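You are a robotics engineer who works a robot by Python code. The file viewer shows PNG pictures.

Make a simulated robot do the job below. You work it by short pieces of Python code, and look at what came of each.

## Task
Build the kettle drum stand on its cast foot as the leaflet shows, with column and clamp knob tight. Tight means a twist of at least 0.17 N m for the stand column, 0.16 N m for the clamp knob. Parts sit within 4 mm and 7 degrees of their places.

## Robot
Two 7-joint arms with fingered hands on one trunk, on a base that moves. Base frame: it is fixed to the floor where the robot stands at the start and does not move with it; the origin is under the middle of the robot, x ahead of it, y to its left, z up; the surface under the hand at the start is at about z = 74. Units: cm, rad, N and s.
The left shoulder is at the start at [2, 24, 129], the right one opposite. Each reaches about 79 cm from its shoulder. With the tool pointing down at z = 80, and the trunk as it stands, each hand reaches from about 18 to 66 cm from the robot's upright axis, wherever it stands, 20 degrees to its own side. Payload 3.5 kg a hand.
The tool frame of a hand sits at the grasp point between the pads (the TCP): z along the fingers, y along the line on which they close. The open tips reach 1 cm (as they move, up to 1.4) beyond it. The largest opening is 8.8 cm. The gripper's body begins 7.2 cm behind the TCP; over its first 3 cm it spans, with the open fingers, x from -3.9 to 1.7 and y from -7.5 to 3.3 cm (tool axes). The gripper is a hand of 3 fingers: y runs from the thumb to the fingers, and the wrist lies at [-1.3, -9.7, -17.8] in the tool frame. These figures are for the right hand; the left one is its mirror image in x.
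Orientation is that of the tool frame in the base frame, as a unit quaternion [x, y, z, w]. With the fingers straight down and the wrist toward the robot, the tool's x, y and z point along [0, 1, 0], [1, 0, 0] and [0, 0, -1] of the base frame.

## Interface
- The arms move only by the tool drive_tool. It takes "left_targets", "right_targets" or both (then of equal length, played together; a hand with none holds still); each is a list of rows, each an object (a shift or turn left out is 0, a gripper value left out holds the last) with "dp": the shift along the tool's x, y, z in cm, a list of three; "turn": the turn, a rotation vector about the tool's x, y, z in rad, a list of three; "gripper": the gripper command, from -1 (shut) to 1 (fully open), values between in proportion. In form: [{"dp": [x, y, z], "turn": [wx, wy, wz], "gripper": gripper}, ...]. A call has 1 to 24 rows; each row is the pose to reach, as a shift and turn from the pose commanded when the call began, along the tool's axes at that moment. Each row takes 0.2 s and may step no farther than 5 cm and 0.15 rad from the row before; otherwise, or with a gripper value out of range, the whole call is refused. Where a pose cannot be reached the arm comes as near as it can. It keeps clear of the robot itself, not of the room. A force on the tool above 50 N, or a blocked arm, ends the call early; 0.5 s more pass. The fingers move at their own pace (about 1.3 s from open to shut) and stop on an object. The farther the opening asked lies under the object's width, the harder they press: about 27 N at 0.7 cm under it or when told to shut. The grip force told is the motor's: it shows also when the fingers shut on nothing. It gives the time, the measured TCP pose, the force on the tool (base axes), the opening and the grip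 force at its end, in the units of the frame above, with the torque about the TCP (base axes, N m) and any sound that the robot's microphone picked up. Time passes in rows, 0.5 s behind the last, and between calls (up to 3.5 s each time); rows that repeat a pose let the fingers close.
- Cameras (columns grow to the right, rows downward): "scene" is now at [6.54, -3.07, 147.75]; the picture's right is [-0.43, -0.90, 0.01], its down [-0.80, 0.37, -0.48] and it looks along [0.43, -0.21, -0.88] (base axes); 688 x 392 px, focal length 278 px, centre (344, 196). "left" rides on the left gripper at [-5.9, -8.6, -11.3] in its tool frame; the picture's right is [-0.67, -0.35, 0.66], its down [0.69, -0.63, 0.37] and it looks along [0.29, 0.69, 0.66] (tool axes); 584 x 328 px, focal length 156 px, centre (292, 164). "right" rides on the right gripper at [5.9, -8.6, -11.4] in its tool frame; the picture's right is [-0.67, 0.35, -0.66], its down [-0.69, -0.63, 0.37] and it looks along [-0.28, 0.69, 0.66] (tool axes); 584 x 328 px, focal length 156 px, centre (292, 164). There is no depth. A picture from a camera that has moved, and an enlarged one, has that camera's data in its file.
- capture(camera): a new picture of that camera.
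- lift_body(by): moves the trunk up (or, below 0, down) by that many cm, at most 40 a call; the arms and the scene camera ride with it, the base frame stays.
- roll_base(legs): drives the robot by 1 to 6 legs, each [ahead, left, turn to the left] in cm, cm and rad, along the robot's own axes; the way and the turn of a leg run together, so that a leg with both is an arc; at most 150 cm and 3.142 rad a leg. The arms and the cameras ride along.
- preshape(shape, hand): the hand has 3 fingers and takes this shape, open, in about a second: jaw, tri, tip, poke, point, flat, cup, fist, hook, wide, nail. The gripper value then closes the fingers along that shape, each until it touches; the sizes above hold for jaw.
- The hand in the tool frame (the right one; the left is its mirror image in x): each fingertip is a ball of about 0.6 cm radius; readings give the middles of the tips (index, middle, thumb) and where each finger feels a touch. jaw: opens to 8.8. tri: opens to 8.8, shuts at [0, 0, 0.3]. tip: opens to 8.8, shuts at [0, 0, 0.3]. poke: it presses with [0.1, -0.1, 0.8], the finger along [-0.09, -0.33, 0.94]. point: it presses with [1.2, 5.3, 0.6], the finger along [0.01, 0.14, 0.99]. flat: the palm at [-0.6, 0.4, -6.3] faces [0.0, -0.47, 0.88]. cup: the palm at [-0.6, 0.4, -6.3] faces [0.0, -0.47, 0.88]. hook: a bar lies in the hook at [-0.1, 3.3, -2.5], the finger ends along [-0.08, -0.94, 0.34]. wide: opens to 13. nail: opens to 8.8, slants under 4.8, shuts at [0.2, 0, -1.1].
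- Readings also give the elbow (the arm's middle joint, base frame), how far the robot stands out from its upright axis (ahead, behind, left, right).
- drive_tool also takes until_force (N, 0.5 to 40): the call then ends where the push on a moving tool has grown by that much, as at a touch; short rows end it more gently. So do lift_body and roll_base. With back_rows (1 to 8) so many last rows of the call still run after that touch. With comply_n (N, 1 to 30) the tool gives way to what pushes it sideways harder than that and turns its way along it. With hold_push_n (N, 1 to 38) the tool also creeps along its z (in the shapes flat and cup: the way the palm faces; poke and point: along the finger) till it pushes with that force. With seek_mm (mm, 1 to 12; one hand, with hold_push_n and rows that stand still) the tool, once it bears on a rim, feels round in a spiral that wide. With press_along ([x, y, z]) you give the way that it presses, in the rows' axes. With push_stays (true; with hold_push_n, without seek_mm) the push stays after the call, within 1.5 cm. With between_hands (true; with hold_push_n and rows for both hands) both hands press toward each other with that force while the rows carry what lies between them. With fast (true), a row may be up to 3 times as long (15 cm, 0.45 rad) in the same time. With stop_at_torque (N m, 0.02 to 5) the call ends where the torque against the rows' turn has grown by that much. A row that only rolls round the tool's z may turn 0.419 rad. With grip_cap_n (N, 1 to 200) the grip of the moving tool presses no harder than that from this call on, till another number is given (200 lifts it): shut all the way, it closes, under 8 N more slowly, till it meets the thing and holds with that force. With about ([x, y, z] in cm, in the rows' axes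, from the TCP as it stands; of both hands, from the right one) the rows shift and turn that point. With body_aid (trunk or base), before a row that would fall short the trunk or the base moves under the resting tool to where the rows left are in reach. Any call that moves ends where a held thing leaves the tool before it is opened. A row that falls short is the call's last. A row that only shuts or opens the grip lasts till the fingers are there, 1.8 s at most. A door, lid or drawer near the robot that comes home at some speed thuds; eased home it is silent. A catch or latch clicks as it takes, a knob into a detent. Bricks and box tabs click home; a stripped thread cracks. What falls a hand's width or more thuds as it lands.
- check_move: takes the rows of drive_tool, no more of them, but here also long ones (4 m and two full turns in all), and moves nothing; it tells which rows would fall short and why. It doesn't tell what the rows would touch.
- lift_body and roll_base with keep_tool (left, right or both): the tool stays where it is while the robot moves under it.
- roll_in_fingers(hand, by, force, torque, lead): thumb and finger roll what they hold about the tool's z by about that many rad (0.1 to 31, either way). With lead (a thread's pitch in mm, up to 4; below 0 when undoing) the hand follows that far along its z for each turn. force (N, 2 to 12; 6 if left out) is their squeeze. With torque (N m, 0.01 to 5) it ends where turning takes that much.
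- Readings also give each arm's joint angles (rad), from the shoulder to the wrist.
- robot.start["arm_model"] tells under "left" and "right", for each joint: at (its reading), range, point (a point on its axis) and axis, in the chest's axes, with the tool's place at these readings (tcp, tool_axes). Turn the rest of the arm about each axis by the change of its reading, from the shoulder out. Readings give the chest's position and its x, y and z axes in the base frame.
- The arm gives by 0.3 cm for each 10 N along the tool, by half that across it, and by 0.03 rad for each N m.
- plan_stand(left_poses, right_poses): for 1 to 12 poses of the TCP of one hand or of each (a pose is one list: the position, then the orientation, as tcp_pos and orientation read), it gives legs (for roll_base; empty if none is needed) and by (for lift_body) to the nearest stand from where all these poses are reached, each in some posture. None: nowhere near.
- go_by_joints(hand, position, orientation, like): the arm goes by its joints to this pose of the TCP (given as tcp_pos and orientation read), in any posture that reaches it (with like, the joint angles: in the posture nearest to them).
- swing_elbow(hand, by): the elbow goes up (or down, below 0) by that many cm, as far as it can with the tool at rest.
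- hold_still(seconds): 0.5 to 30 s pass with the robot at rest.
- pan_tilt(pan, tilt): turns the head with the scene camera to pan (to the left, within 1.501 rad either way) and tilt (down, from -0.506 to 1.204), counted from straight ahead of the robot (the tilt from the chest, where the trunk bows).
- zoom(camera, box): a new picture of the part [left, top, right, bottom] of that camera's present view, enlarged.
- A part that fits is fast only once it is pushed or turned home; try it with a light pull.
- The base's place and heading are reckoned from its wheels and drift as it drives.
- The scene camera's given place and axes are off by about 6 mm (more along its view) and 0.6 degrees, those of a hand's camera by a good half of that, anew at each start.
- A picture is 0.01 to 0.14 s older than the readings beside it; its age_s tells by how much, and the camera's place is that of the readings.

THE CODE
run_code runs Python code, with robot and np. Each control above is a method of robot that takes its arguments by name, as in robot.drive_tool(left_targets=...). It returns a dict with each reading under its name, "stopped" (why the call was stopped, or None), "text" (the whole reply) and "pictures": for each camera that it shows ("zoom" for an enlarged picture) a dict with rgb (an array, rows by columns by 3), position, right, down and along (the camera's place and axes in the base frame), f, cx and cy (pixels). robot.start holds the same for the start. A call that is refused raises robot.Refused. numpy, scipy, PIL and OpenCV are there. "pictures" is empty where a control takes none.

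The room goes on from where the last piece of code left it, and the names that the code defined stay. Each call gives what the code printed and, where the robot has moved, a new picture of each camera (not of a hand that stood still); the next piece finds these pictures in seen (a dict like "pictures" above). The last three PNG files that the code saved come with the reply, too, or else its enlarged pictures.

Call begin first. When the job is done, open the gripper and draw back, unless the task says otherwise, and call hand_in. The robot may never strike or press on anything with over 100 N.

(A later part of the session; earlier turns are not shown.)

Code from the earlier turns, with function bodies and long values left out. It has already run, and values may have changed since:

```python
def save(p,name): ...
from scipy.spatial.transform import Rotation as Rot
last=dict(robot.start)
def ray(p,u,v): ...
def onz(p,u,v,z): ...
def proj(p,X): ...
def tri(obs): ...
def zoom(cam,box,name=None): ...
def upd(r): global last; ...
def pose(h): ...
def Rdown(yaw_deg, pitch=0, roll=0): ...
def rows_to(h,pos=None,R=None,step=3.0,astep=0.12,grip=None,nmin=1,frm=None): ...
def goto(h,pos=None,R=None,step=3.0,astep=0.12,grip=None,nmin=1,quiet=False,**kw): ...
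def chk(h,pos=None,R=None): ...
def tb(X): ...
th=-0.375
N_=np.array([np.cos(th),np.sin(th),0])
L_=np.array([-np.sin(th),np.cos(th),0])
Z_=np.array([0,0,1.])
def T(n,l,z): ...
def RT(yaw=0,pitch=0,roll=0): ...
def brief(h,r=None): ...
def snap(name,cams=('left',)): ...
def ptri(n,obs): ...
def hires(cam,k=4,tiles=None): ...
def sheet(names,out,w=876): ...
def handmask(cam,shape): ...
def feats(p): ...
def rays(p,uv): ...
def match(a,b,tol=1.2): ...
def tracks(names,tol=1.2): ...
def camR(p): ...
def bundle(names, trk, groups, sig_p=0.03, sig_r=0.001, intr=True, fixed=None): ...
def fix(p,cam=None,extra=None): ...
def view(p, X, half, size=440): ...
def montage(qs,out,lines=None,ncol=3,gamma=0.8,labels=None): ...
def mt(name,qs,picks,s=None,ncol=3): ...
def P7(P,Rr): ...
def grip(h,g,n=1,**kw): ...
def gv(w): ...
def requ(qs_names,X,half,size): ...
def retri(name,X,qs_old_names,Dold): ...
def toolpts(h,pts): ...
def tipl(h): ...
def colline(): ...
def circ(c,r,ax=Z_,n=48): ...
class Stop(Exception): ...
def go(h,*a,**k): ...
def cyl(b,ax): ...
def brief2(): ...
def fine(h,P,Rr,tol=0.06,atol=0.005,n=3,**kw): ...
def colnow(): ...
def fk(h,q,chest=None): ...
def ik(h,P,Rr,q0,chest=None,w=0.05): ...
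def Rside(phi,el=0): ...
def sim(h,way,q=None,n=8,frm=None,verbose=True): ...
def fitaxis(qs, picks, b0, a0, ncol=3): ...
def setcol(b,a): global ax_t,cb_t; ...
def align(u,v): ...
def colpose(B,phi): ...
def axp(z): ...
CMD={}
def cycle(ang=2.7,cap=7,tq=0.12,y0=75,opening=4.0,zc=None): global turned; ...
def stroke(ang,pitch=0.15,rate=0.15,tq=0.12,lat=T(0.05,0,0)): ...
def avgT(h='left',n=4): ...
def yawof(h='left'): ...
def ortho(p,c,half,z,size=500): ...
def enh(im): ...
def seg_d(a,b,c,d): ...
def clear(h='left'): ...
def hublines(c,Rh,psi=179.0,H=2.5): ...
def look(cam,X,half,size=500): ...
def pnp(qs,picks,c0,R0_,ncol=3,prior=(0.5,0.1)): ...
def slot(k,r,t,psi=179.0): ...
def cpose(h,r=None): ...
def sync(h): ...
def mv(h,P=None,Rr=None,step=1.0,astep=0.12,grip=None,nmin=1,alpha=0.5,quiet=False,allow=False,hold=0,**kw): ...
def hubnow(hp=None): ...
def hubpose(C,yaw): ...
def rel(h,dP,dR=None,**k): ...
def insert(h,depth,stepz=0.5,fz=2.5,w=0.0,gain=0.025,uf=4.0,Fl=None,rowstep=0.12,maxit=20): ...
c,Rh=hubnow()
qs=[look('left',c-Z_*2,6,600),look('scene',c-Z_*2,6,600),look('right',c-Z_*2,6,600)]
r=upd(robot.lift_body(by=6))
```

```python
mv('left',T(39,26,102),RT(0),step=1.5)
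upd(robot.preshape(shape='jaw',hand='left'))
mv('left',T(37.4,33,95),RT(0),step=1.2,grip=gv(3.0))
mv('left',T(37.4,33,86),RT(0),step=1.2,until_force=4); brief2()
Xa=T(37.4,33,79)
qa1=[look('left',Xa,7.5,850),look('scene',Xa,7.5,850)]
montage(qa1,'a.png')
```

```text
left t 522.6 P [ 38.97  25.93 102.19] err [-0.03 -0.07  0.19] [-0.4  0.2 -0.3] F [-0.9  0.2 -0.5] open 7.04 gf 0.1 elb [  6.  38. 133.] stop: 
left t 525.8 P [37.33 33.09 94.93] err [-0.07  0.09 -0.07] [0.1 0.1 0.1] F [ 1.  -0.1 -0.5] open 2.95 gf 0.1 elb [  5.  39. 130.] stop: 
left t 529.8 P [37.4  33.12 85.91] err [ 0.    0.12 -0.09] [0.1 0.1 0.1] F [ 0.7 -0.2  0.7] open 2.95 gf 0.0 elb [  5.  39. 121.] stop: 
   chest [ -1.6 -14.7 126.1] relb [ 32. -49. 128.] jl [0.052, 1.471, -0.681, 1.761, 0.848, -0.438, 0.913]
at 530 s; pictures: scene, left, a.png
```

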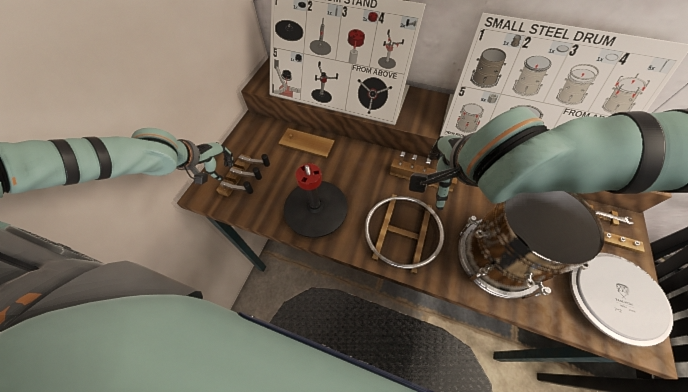

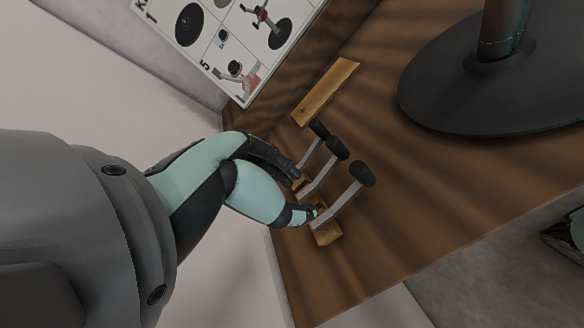

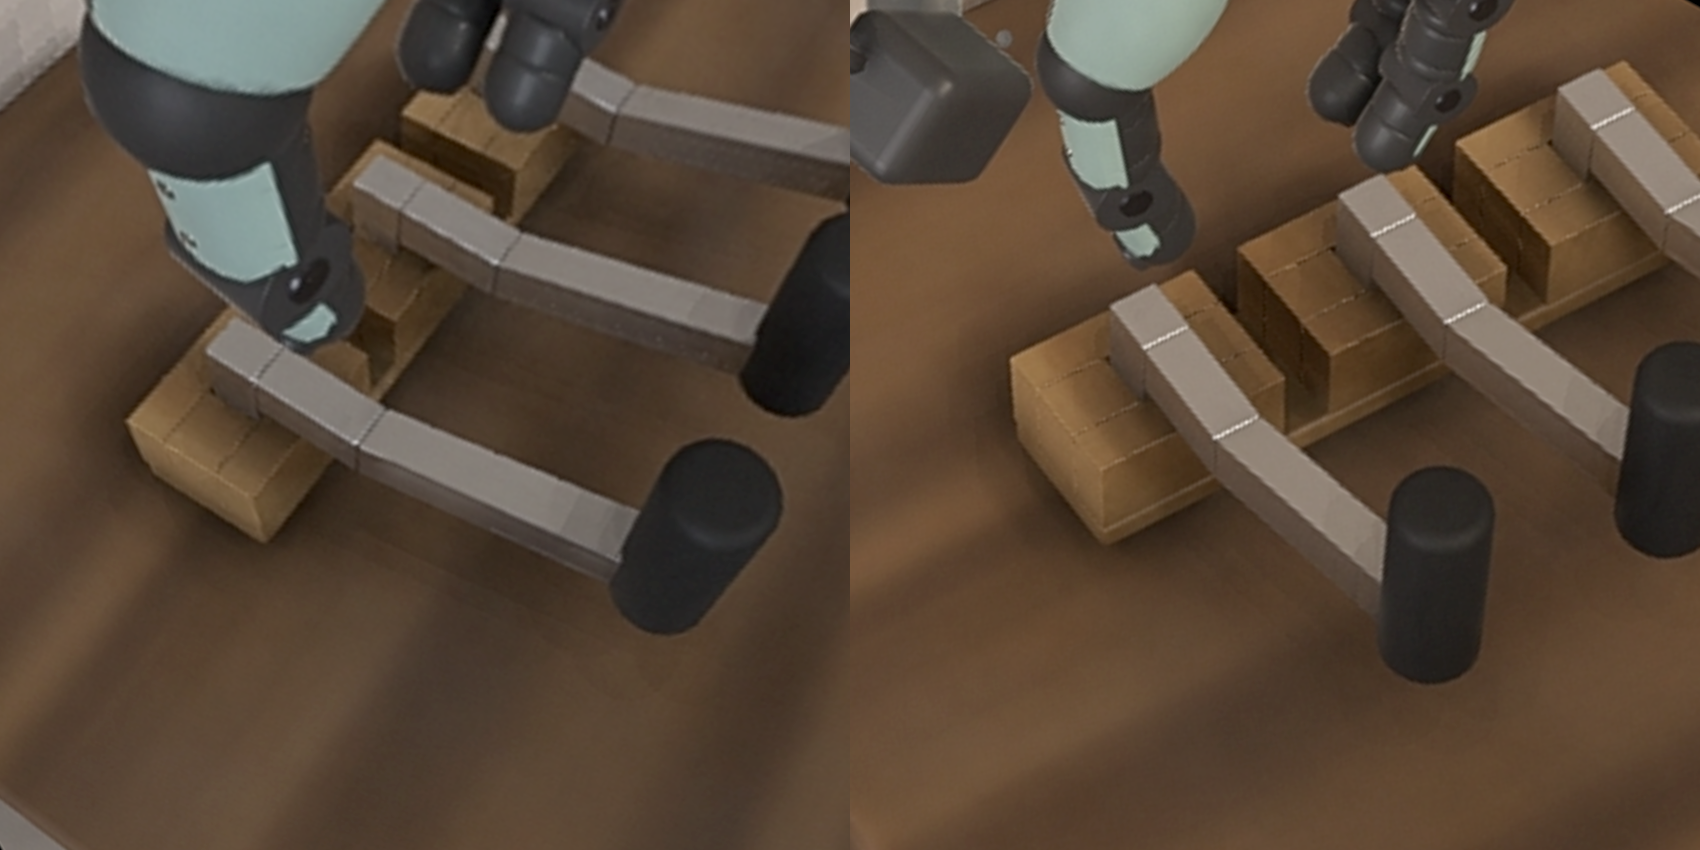

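```python
def onplane(p,u,v,nrm,d):
    o,dd=ray(p,u+.5,v+.5); return o+dd*(d-o@nrm)/(dd@nrm)
for nm_,pk in dict(back=[(205,349),(1110,304)],l1=[(255,385),(1145,347)],l2=[(359,444),(1214,438)],backfar=[(238,318),(1154,283)],l2far=[(385,408),(1256,418)],blkFL=[(128,420),(1010,358)],blkFR=[(254,498),(1101,469)],blkbot=[(264,544),(1108,545)],pad=[(729,488),(1443,507)]).items(): mt(nm_,qa1,pk)
n0=36.92
for nm_,(u,v) in dict(back=(205,349),l1=(255,385),l2=(359,444),l2b=(355,472),tenb=(212,392),tenf=(258,418),endt=(622,558),endb=(612,588)).items(): print(nm_,tb(onplane(qa1[0],u,v,N_,n0)).round(2))
for nm_,(u,v) in dict(back=(1110,304),l1=(1145,347),l2=(1214,438),l2b=(1214,470),tenb=(1112,358),tenf=(1145,398),endt=(1381,580),endb=(1379,615)).items(): print(nm_,tb(onplane(qa1[1],u-850,v,N_,n0)).round(2))
```

```text
back [37.   37.86 77.82] [0.02 0.02]
l1 [36.81 36.42 78.1 ] [0.03 0.03]
l2 [36.89 34.15 77.82] [0.04 0.04]
backfar [37.76 37.55 78.21] [0.01 0.01]
l2far [37.84 34.21 77.71] [0.05 0.05]
blkFL [35.51 39.08 76.02] [0.02 0.02]
blkFR [35.44 35.74 76.24] [0.02 0.02]
blkbot [35.51 35.85 73.79] [0.04 0.04]
pad [37.41 27.87 82.12] [0.04 0.04]
back [36.92 37.73 78.06]
l1 [36.92 36.57 77.76]
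l2 [36.92 34.14 77.85]
l2b [36.92 34.32 76.5 ]
tenb [36.92 37.92 76.25]
tenf [36.92 36.73 76.32]
endt [36.92 28.84 79.34]
endb [36.92 28.82 78.02]
back [36.92 37.76 77.94]
l1 [36.92 36.56 77.91]
l2 [36.92 34.25 77.66]
l2b [36.92 34.27 76.73]
tenb [36.92 37.77 76.4 ]
tenf [36.92 36.62 76.39]
endt [36.92 28.94 79.26]
endb [36.92 28.97 78.23]
at 530 s; pictures: none, as the robot has not moved
```

```python
def armlines(c,Ra,L=3.5,w=0.49):
    # arm frame: origin tenon top centre, x outward, z up
    ll=[]
    for s in (-1,1):
        ll.append(c+Ra.apply([[-.6,s*w,-L],[-.6,s*w,0],[.6,s*w,0],[.6,s*w,-L],[-.6,s*w,-L]]))
        ll.append(c+Ra.apply([[.6,s*w,-.05],[2.95,s*w,-.05],[8.3,s*w,1.5]]))
    for u,z in ((-.6,0),(.6,0),(2.95,-.05),(-.6,-L),(.6,-L)): ll.append(c+Ra.apply([[u,-w,z],[u,w,z]]))
    ll.append(circ(c+Ra.apply([9.3,0,4.1]),.8,Ra.apply([0,0,1])))
    return ll
def Rz(d): return Rot.from_euler('z',th+np.radians(d))
armC={3:T(37.39,37.16,77.88),2:T(42.39,37.16,77.88),1:T(47.39,37.16,77.88)}
Pa=armC[3]-1.6*L_-Z_*0.33
mv('left',Pa+Z_*3,RT(0),step=0.8,until_force=3)
mv('left',Pa+Z_*1,RT(0),step=0.4,until_force=3)
mv('left',Pa,RT(0),step=0.15,until_force=2.5)
qs=[look('left',Pa,5,700),look('scene',Pa,5,700)]
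montage(qs,'a.png',armlines(armC[3],Rz(-90))+tipl('left')); brief2()
```

```text
left t 532.6 P [37.3  35.51 80.51] err [-0.09 -0.05 -0.04] [0.  0.2 0.1] F [ 0.5  1.8 -0.6] open 2.95 gf 0.1 elb [  6.  38. 118.] stop: 
left t 534.0 P [37.54 35.49 78.46] err [ 0.15 -0.07 -0.09] [0.2 0.1 0.1] F [0.4 0.5 0.1] open 2.95 gf 0.1 elb [  7.  38. 117.] stop: 
left t 535.8 P [37.45 35.47 77.73] err [ 0.06 -0.09  0.18] [-0.3 -0.  -0.4] F [0.2 0.8 1.3] open 2.95 gf 0.1 elb [  7.  37. 116.] stop: 
   chest [ -1.6 -14.7 126.1] relb [ 32. -49. 128.] jl [0.171, 1.292, -0.888, 1.431, 0.881, -0.213, 0.667]
at 536 s; pictures: scene, left, a.png
```

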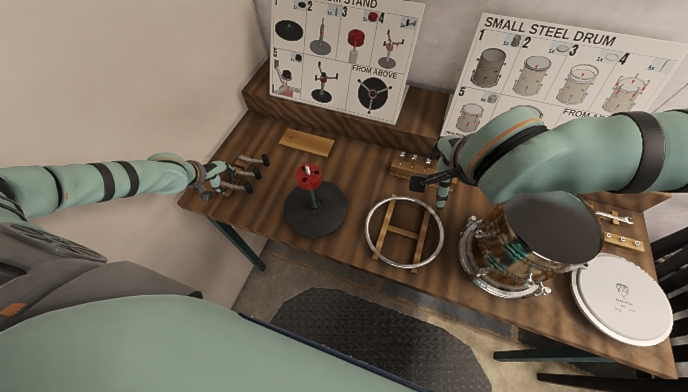

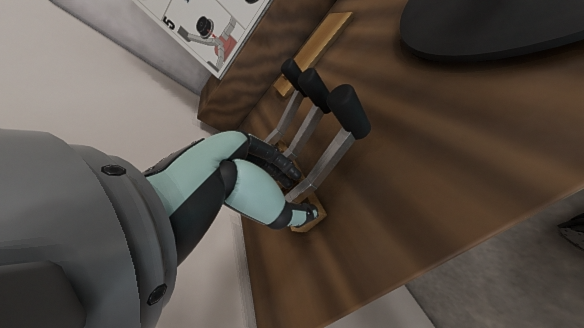

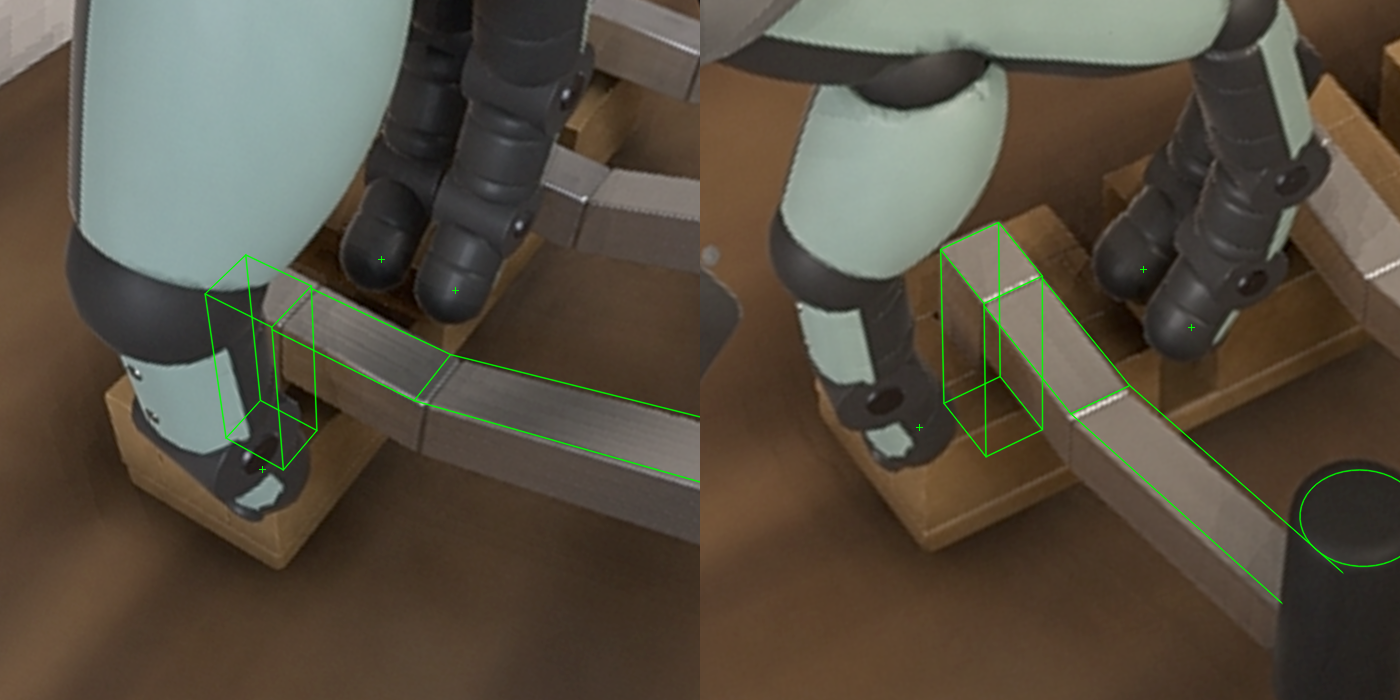

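```python
rel('left',T(-0.05,0,-0.1),step=0.1)
r=grip('left',gv(1.6)); r=grip('left',-1,grip_cap_n=5); r=grip('left',-1,n=3,grip_cap_n=10); brief('left',r); print(r['left_fingertips'])
Pg,Rg=cpose('left')
arm_t=Rg.inv().apply(armC[3]-Pg); armR_t=Rg.inv()*Rz(-90)
def armnow(hp=None):
    p,r=hp or cpose('left'); return p+r.apply(arm_t), r*armR_t
q0=look('left',Pa-L_*3,7,600); l0=armlines(*armnow(q0['hand']))
rel('left',T(0,0,3.0),step=0.15,until_force=5)
r=upd(robot.hold_still(seconds=1.5)); brief('left',r); print(r['left_mean force'])
c,Ra=armnow(); qs=[q0,look('left',c-L_*4.6,7,600),look('scene',c-L_*4.6,7,600)]; l1=armlines(*armnow(qs[1]['hand']))
montage(qs,'a.png',lambda i:l0 if i==0 else l1)
```

```text
left t 536.6 P [37.3  35.47 77.53] err [-0.07 -0.04 -0.01] [-0.3  0.  -0.1] F [0.2 0.7 0.4] open 2.95 gf 0.0 elb [  7.  37. 116.] stop: 
left t 539.3 T-pos [37.391 35.567 77.53 ] yaw -0.4 z [-0.001 -0.009 -1.   ] F [2.  0.6 0.4] T [ 0.01 -0.04 -0.01] open 0.61 gf 10.0 elb [  7.  37. 116.] stop: None
   >> left_touch: [[-0.49, 0.46, 0.29], [0.92, 0.51, 0.43], [0.03, -0.53, 0.15]]
[[-0.53, 0.93, 0.27], [0.94, 0.89, 0.31], [0.02, -0.95, 0.22]]
left t 543.9 P [37.38 35.61 80.6 ] err [0.01 0.1  0.06] [-0.3  0.  -0.1] F [-0.3  0.2 -0.8] open 0.47 gf 9.7 elb [  6.  38. 118.] stop: 
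left t 545.4 T-pos [37.353 35.445 80.57 ] yaw -0.4 z [-0.001 -0.009 -1.   ] F [-0.1 -0.  -0.4] T [ 0.05 -0.   -0.02] open 0.47 gf 10.3 elb [  6.  38. 118.] stop: None
   >> left_touch: [[-0.52, 0.48, 0.35], [0.89, 0.58, 0.43], [-0.15, -0.48, 0.37]]
[-0.05, 0.14, -0.4]
at 545 s; pictures: scene, left, a.png
```

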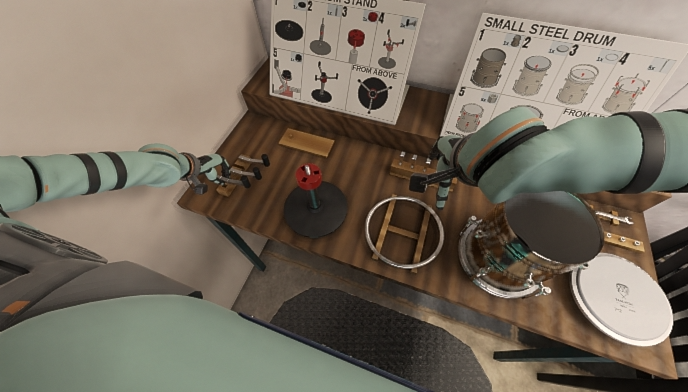

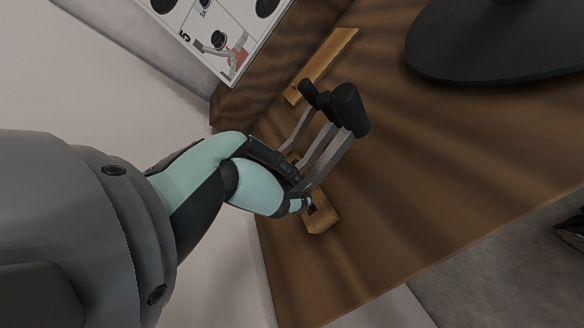

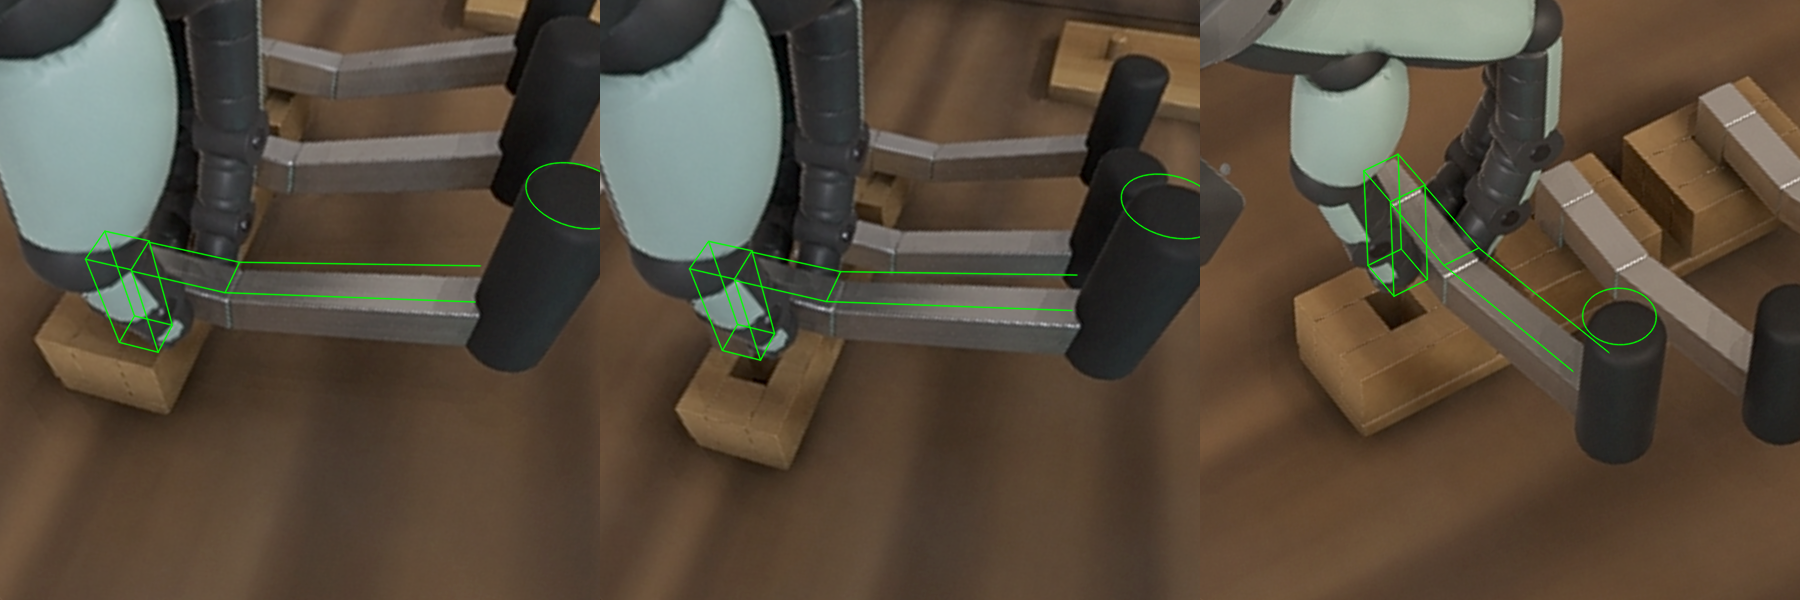

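```python
def armpose(C,psi):
    Rr=Rz(psi)*armR_t.inv(); return np.array(C)-Rr.apply(arm_t),Rr
def ev(psi): return np.cos(np.radians(psi))*N_+np.sin(np.radians(psi))*L_
HC=T(40.23,9.76,91.4); psi=179
mv('left',T(38,32,90),step=1.0)
mv('left',T(38,26,100),RT(-20),step=1.2,astep=0.08)
mv('left',*armpose(HC+1.9*ev(psi)+Z_*8.5,psi),step=1.2,astep=0.08); brief2()
mv('left',*armpose(HC+1.9*ev(psi)+Z_*5.0,psi),step=0.5,until_force=3)
X=HC+1.9*ev(psi)+Z_*1.8
qs=[look('left',X,4.2,600),look('scene',X,4.2,600),look('right',X,4.2,600)]
c,Ra=armnow(qs[0]['hand'])
qs+=[look(k,c+4.5*ev(psi),7.5,600) for k in ('left','scene','right')]
montage(qs,'a.png',hublines(HC,Rz(0))[3:]+armlines(c,Ra)); montage(qs,'b.png')
```

```text
left t 548.0 P [37.78 31.84 90.08] err [-0.22 -0.16  0.08] [-0.2  0.1 -0.2] F [-0.3 -0.  -1.1] open 0.47 gf 9.9 elb [  6.  39. 125.] stop: 
left t 550.4 P [ 38.15  26.01 100.  ] err [ 0.15  0.01 -0.  ] [-0.2 -0.2  0.2] F [ 0.1 -0.1 -1.1] open 0.46 gf 9.7 elb [  6.  39. 133.] stop: 
left t 554.0 P [36.44  9.84 99.4 ] err [-0.22 -0.07 -0.1 ] [ 0.3 -0.   0.1] F [ 0.4 -0.  -0.1] open 0.34 gf 10.0 elb [ 15.  37. 122.] stop: 
   chest [ -1.5 -14.7 126.1] relb [ 33. -49. 128.] jl [0.63, 1.335, -0.761, 1.983, 2.241, -1.26, -0.668]
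left t 556.0 P [36.53  9.88 96.01] err [-0.13 -0.03  0.  ] [-0.2 -0.1  0.2] F [ 0.4 -0.4  0.6] open 0.38 gf 10.2 elb [ 15.  36. 119.] stop:
at 556 s; pictures: scene, left, a.png, b.png
```

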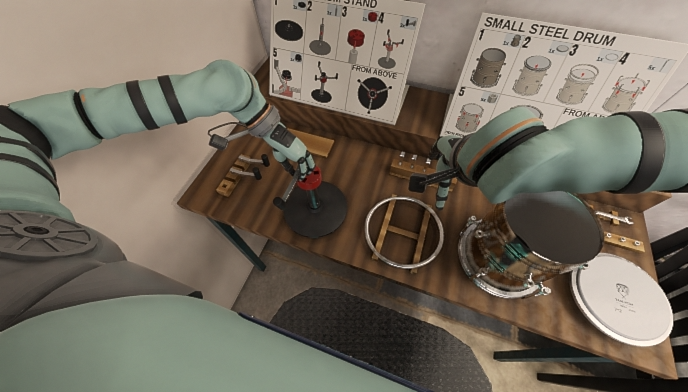

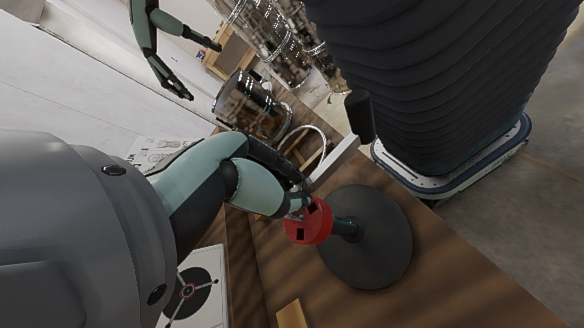

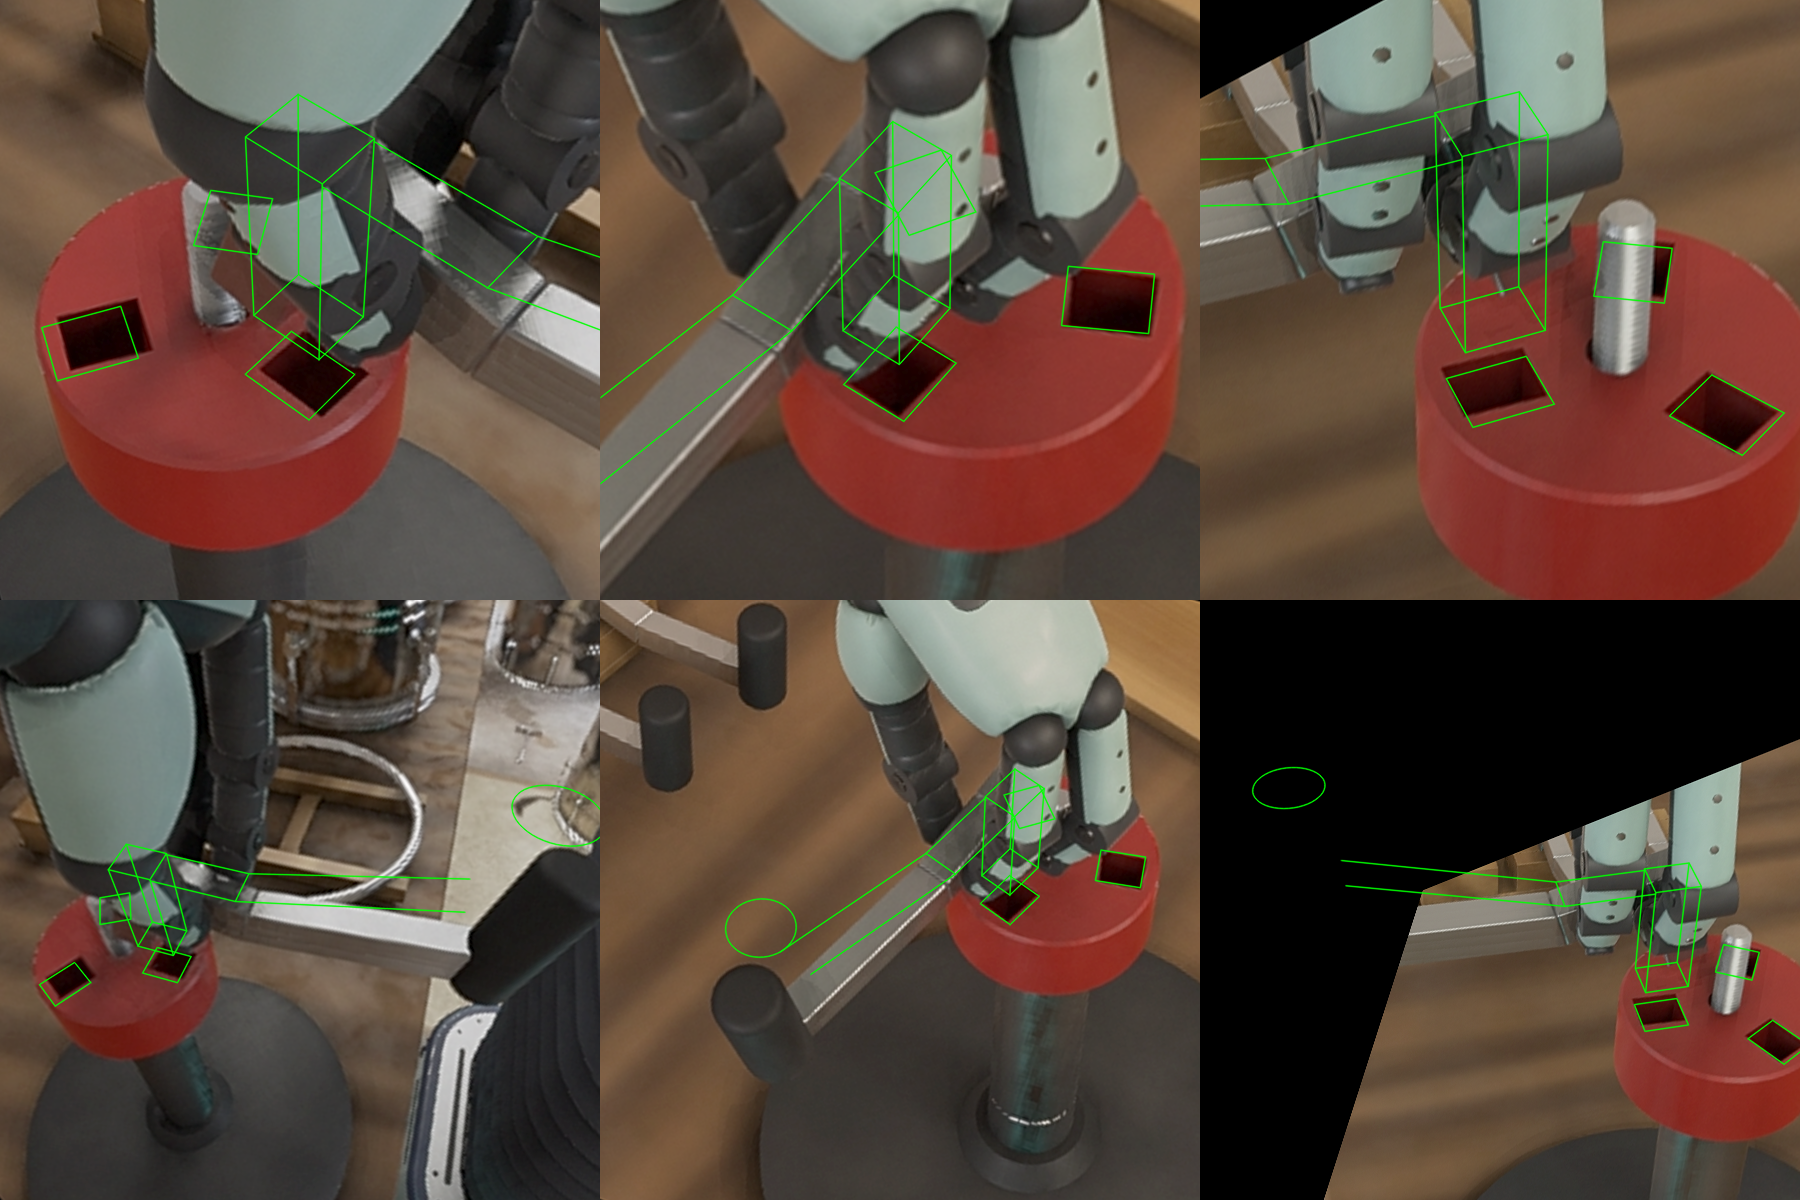

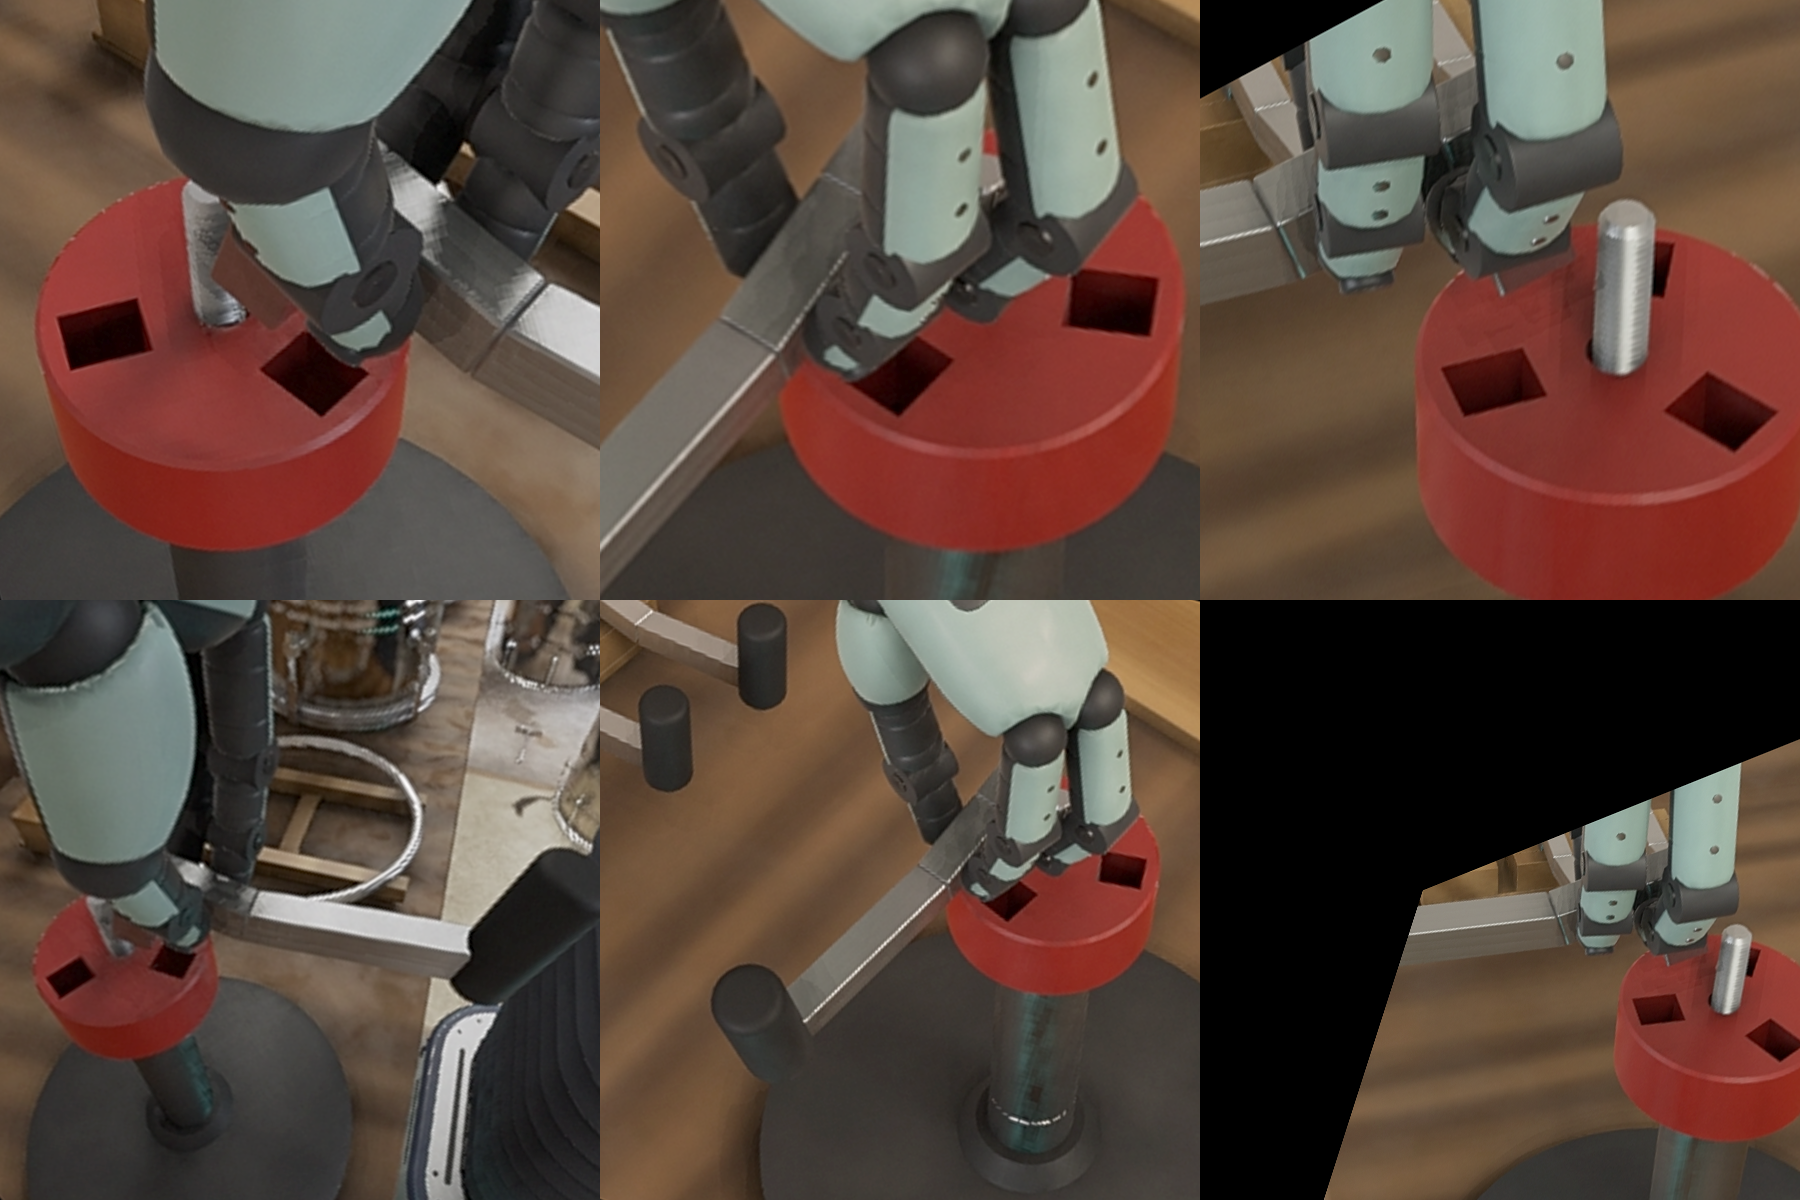

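```python
w_=0.49
pk=[(506,331,[2.95,-w_,-.05]),(546,284,[2.95,w_,-.05]),(471,373,[2.95,-w_,-1.1]),(721,319,[2.95,-w_,-.05]),(778,351,[2.95,w_,-.05]),(820,176,[.6,-w_,-.03]),(1273,215,[2.95,w_,-.05]),(1252,178,[2.95,-w_,-.05]),(1306,278,[2.95,w_,-1.1]),(752,995,[9.3,0,4.15])]
c1,Ra1=pnp(qs,pk,c,Ra,prior=(1,1))
print(Rot.from_matrix((Rz(psi).inv()*Ra1).as_matrix()).as_euler('xyz',degrees=True))
montage(qs,'a.png',armlines(c1,Ra1,L=3.2))
r=upd(robot.hold_still(seconds=0.5)); brief('left',r); print(r['left_fingertips'])
```

```text
rms 0.063 shift [-0.24  0.26  0.16] rot [  1.2 -10.4   3.2] sd [0.01 0.01 0.01] [0.4 0.2 0.2]
[-0.905 10.497  3.317]
left t 556.5 T-pos [36.784  9.998 95.95 ] yaw -91.2 z [-0.004 -0.003 -1.   ] F [ 0.4  0.1 -0.3] T [-0.03 -0.01 -0.01] open 0.38 gf 9.6 elb [ 15.  36. 119.] stop: None
   >> left_touch: [[-0.6, 0.58, 0.49], [0.88, 0.53, 0.51], [-0.14, -0.5, 0.32]]
[[-0.57, 0.87, 0.39], [0.91, 0.93, 0.4], [-0.07, -0.94, 0.19]]
at 557 s; pictures: scene, a.png
```

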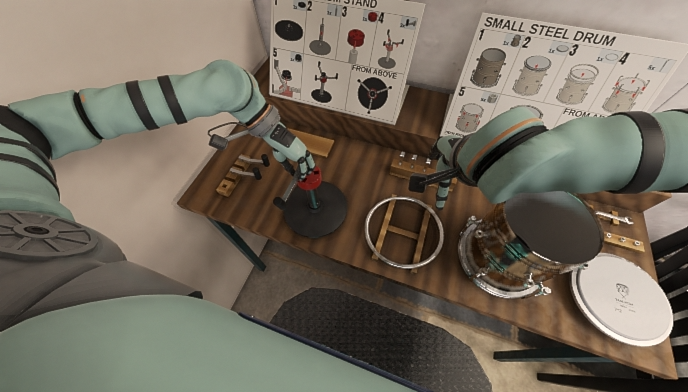

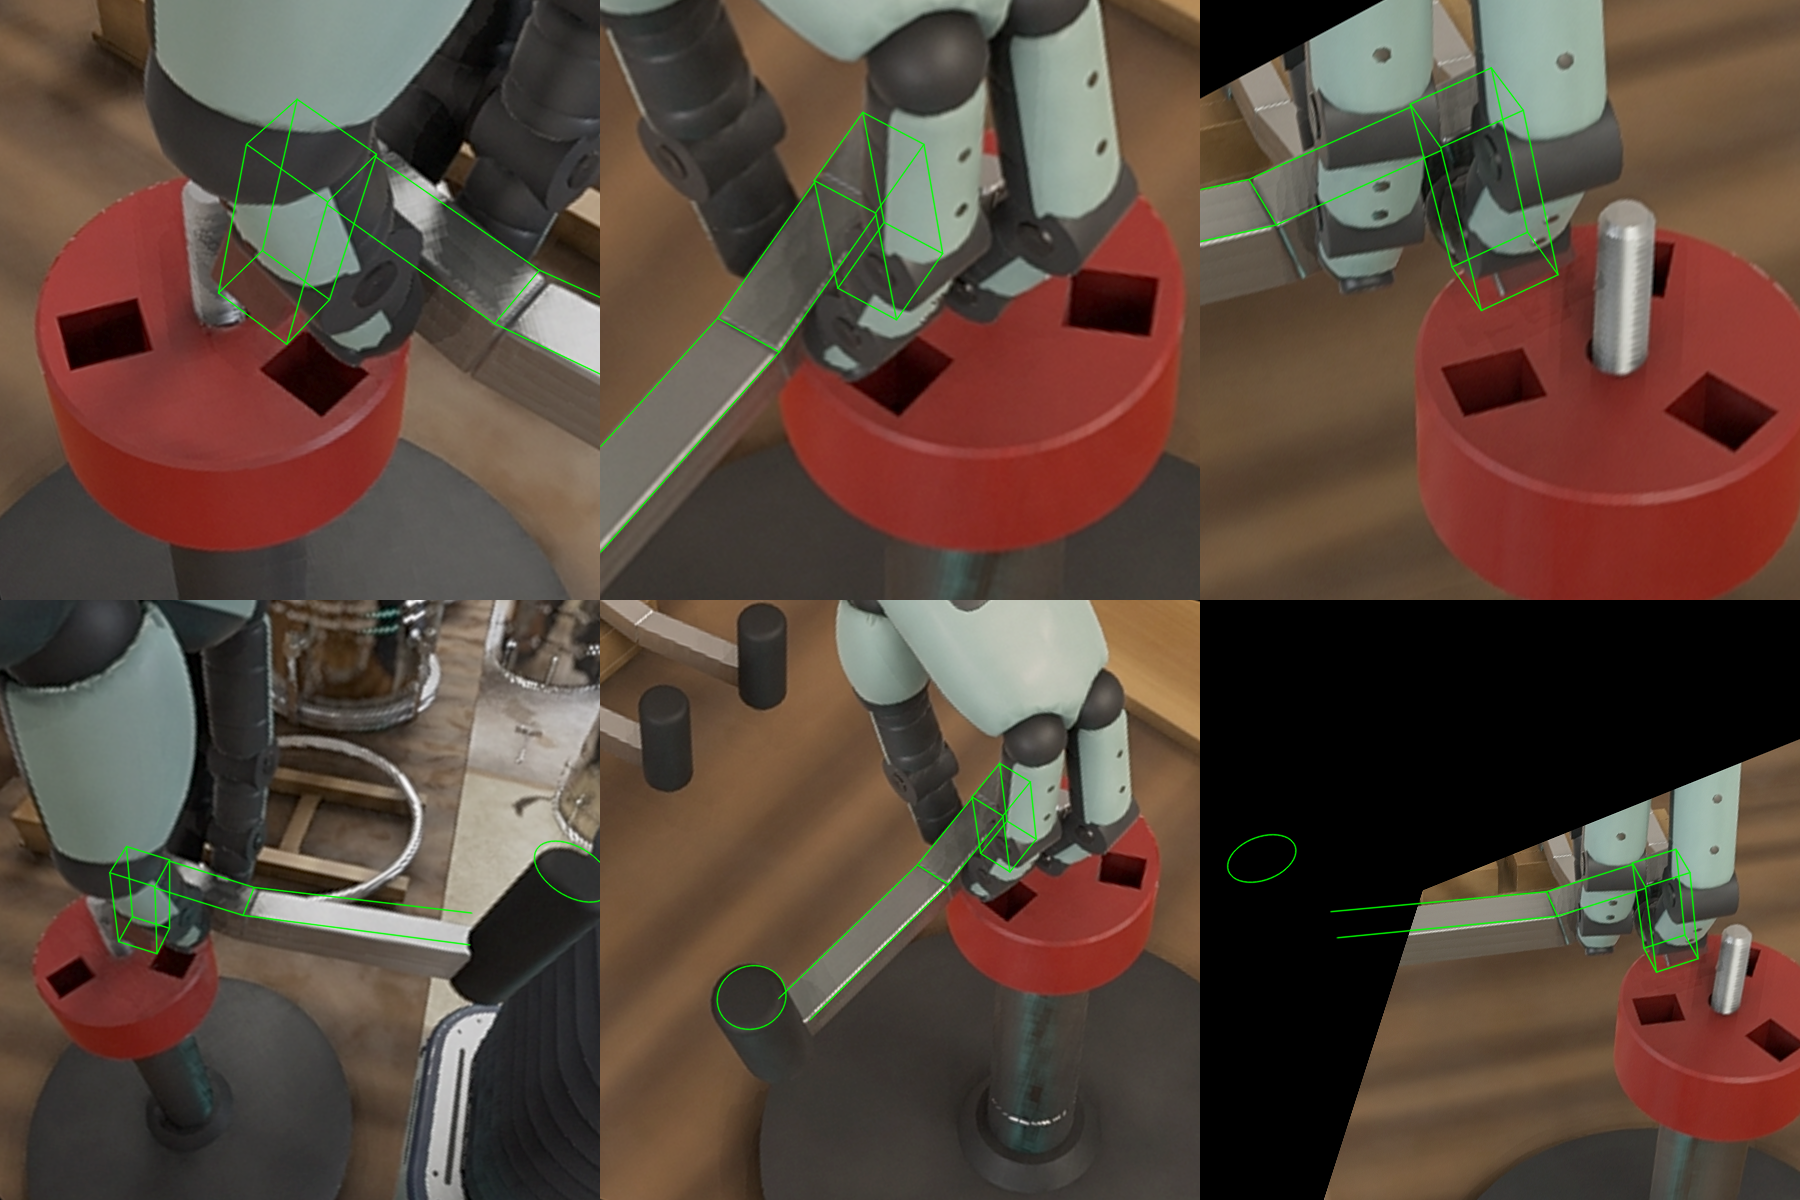

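```python
RV=RT(70,-45,0); PV=T(45,-8,98.5)
q=sim('right',[(T(44,-12,102),RT(45,-20)),(PV,RV)],n=3)
chk('right',PV,RV)
```

```text
0.00 [ 1.42  0.76 -1.46  2.21  1.06 -1.49  1.95] elb [ 32. -50. 126.] wr [ 30. -22. 121.] cam [ 29. -14. 114.]
0.00 [ 1.36  0.77 -1.48  2.15  0.8  -1.22  1.74] elb [ 32. -51. 124.] wr [ 32. -23. 118.] cam [ 30. -15. 112.]
0.00 [ 1.31  0.78 -1.5   2.05  0.55 -0.91  1.56] elb [ 31. -51. 123.] wr [ 34. -24. 115.] cam [ 31. -16. 110.]
-- 36.25894573285882
0.00 [ 1.17  0.78 -1.45  1.97  0.26 -0.62  1.46] elb [ 30. -52. 119.] wr [ 35. -25. 112.] cam [ 32. -18. 107.]
0.00 [ 1.01  0.73 -1.34  1.84 -0.   -0.29  1.34] elb [ 28. -53. 115.] wr [ 37. -26. 108.] cam [ 33. -19. 104.]
0.00 [ 0.86  0.64 -1.21  1.66 -0.18  0.09  1.12] elb [ 26. -51. 111.] wr [ 40. -27. 104.] cam [ 35. -19. 100.]
-- 35.213933973228706
every row is in reach
right fingertips at the last pose, as now bent (base frame): [[40.9, -20.9, 102.0], [42.1, -21.7, 102.0], [36.7, -26.5, 95.0]]
at 557 s; pictures: scene
```

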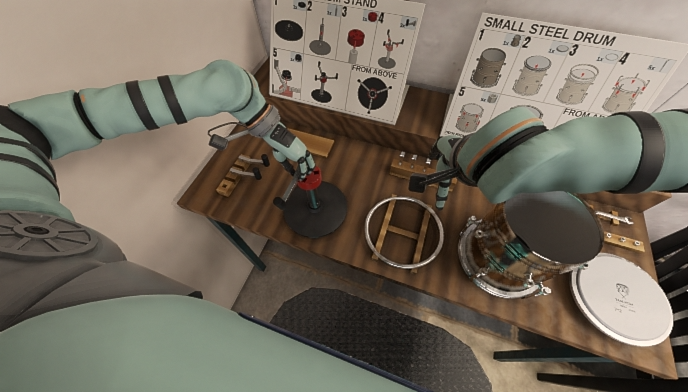

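```python
def drumclear(h='right'):
    pts=fk(h,last[h+'_joint angles'])[2]; rim=circ(T(42.8,-41.2,96),9.3); s=np.linspace(0,1,30)[:,None]
    seg=np.vstack([pts[3]+s*(pts[5]-pts[3]),pts[1]+s*(pts[3]-pts[1])])
    return round(np.linalg.norm(seg[:,None]-rim[None],axis=2).min(),1)
sync('right')
for P,Rr in [(T(42,-14,103),RT(25,-12)),(T(45,-11,100),RT(35,-24)),(T(48,-8,97),RT(45,-35))]:
    mv('right',P,Rr,step=1.5,astep=0.08,grip=-0.7); print(drumclear(),last['right_joint angles'])
    if drumclear()<10: break
qs=[look('left',X,4.2,600),look('scene',X,4.2,600),look('right',X,4.2,600)]
qs+=[look(k,c+4.5*ev(psi),7.5,600) for k in ('left','scene','right')]
montage(qs,'a.png')
```

```text
right t 557.8 P [ 41.9  -14.1  103.03] err [-0.1  -0.1   0.03] [-0.1  0.1 -0.3] F [-0.4  0.2  0.2] open 1.97 gf 0.0 elb [ 32. -49. 124.] stop: 
25.4 [1.374, 0.705, -1.47, 2.162, 0.911, -1.508, 1.969]
right t 559.2 P [ 44.95 -11.06 100.08] err [-0.05 -0.06  0.08] [-0.3  0.1  0. ] F [-0.4  0.3  0.4] open 1.47 gf 0.0 elb [ 31. -49. 120.] stop: 
19.9 [1.244, 0.668, -1.511, 2.018, 0.424, -1.166, 1.822]
right t 560.5 P [48.07 -8.11 97.09] err [ 0.07 -0.11  0.09] [ 0.2 -0.1 -0.1] F [ 0.8 -0.4  0.4] open 1.48 gf 0.2 elb [ 30. -49. 116.] stop: 
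13.9 [1.115, 0.604, -1.503, 1.778, -0.113, -0.75, 1.831]
at 560 s; pictures: scene, right, a.png
```

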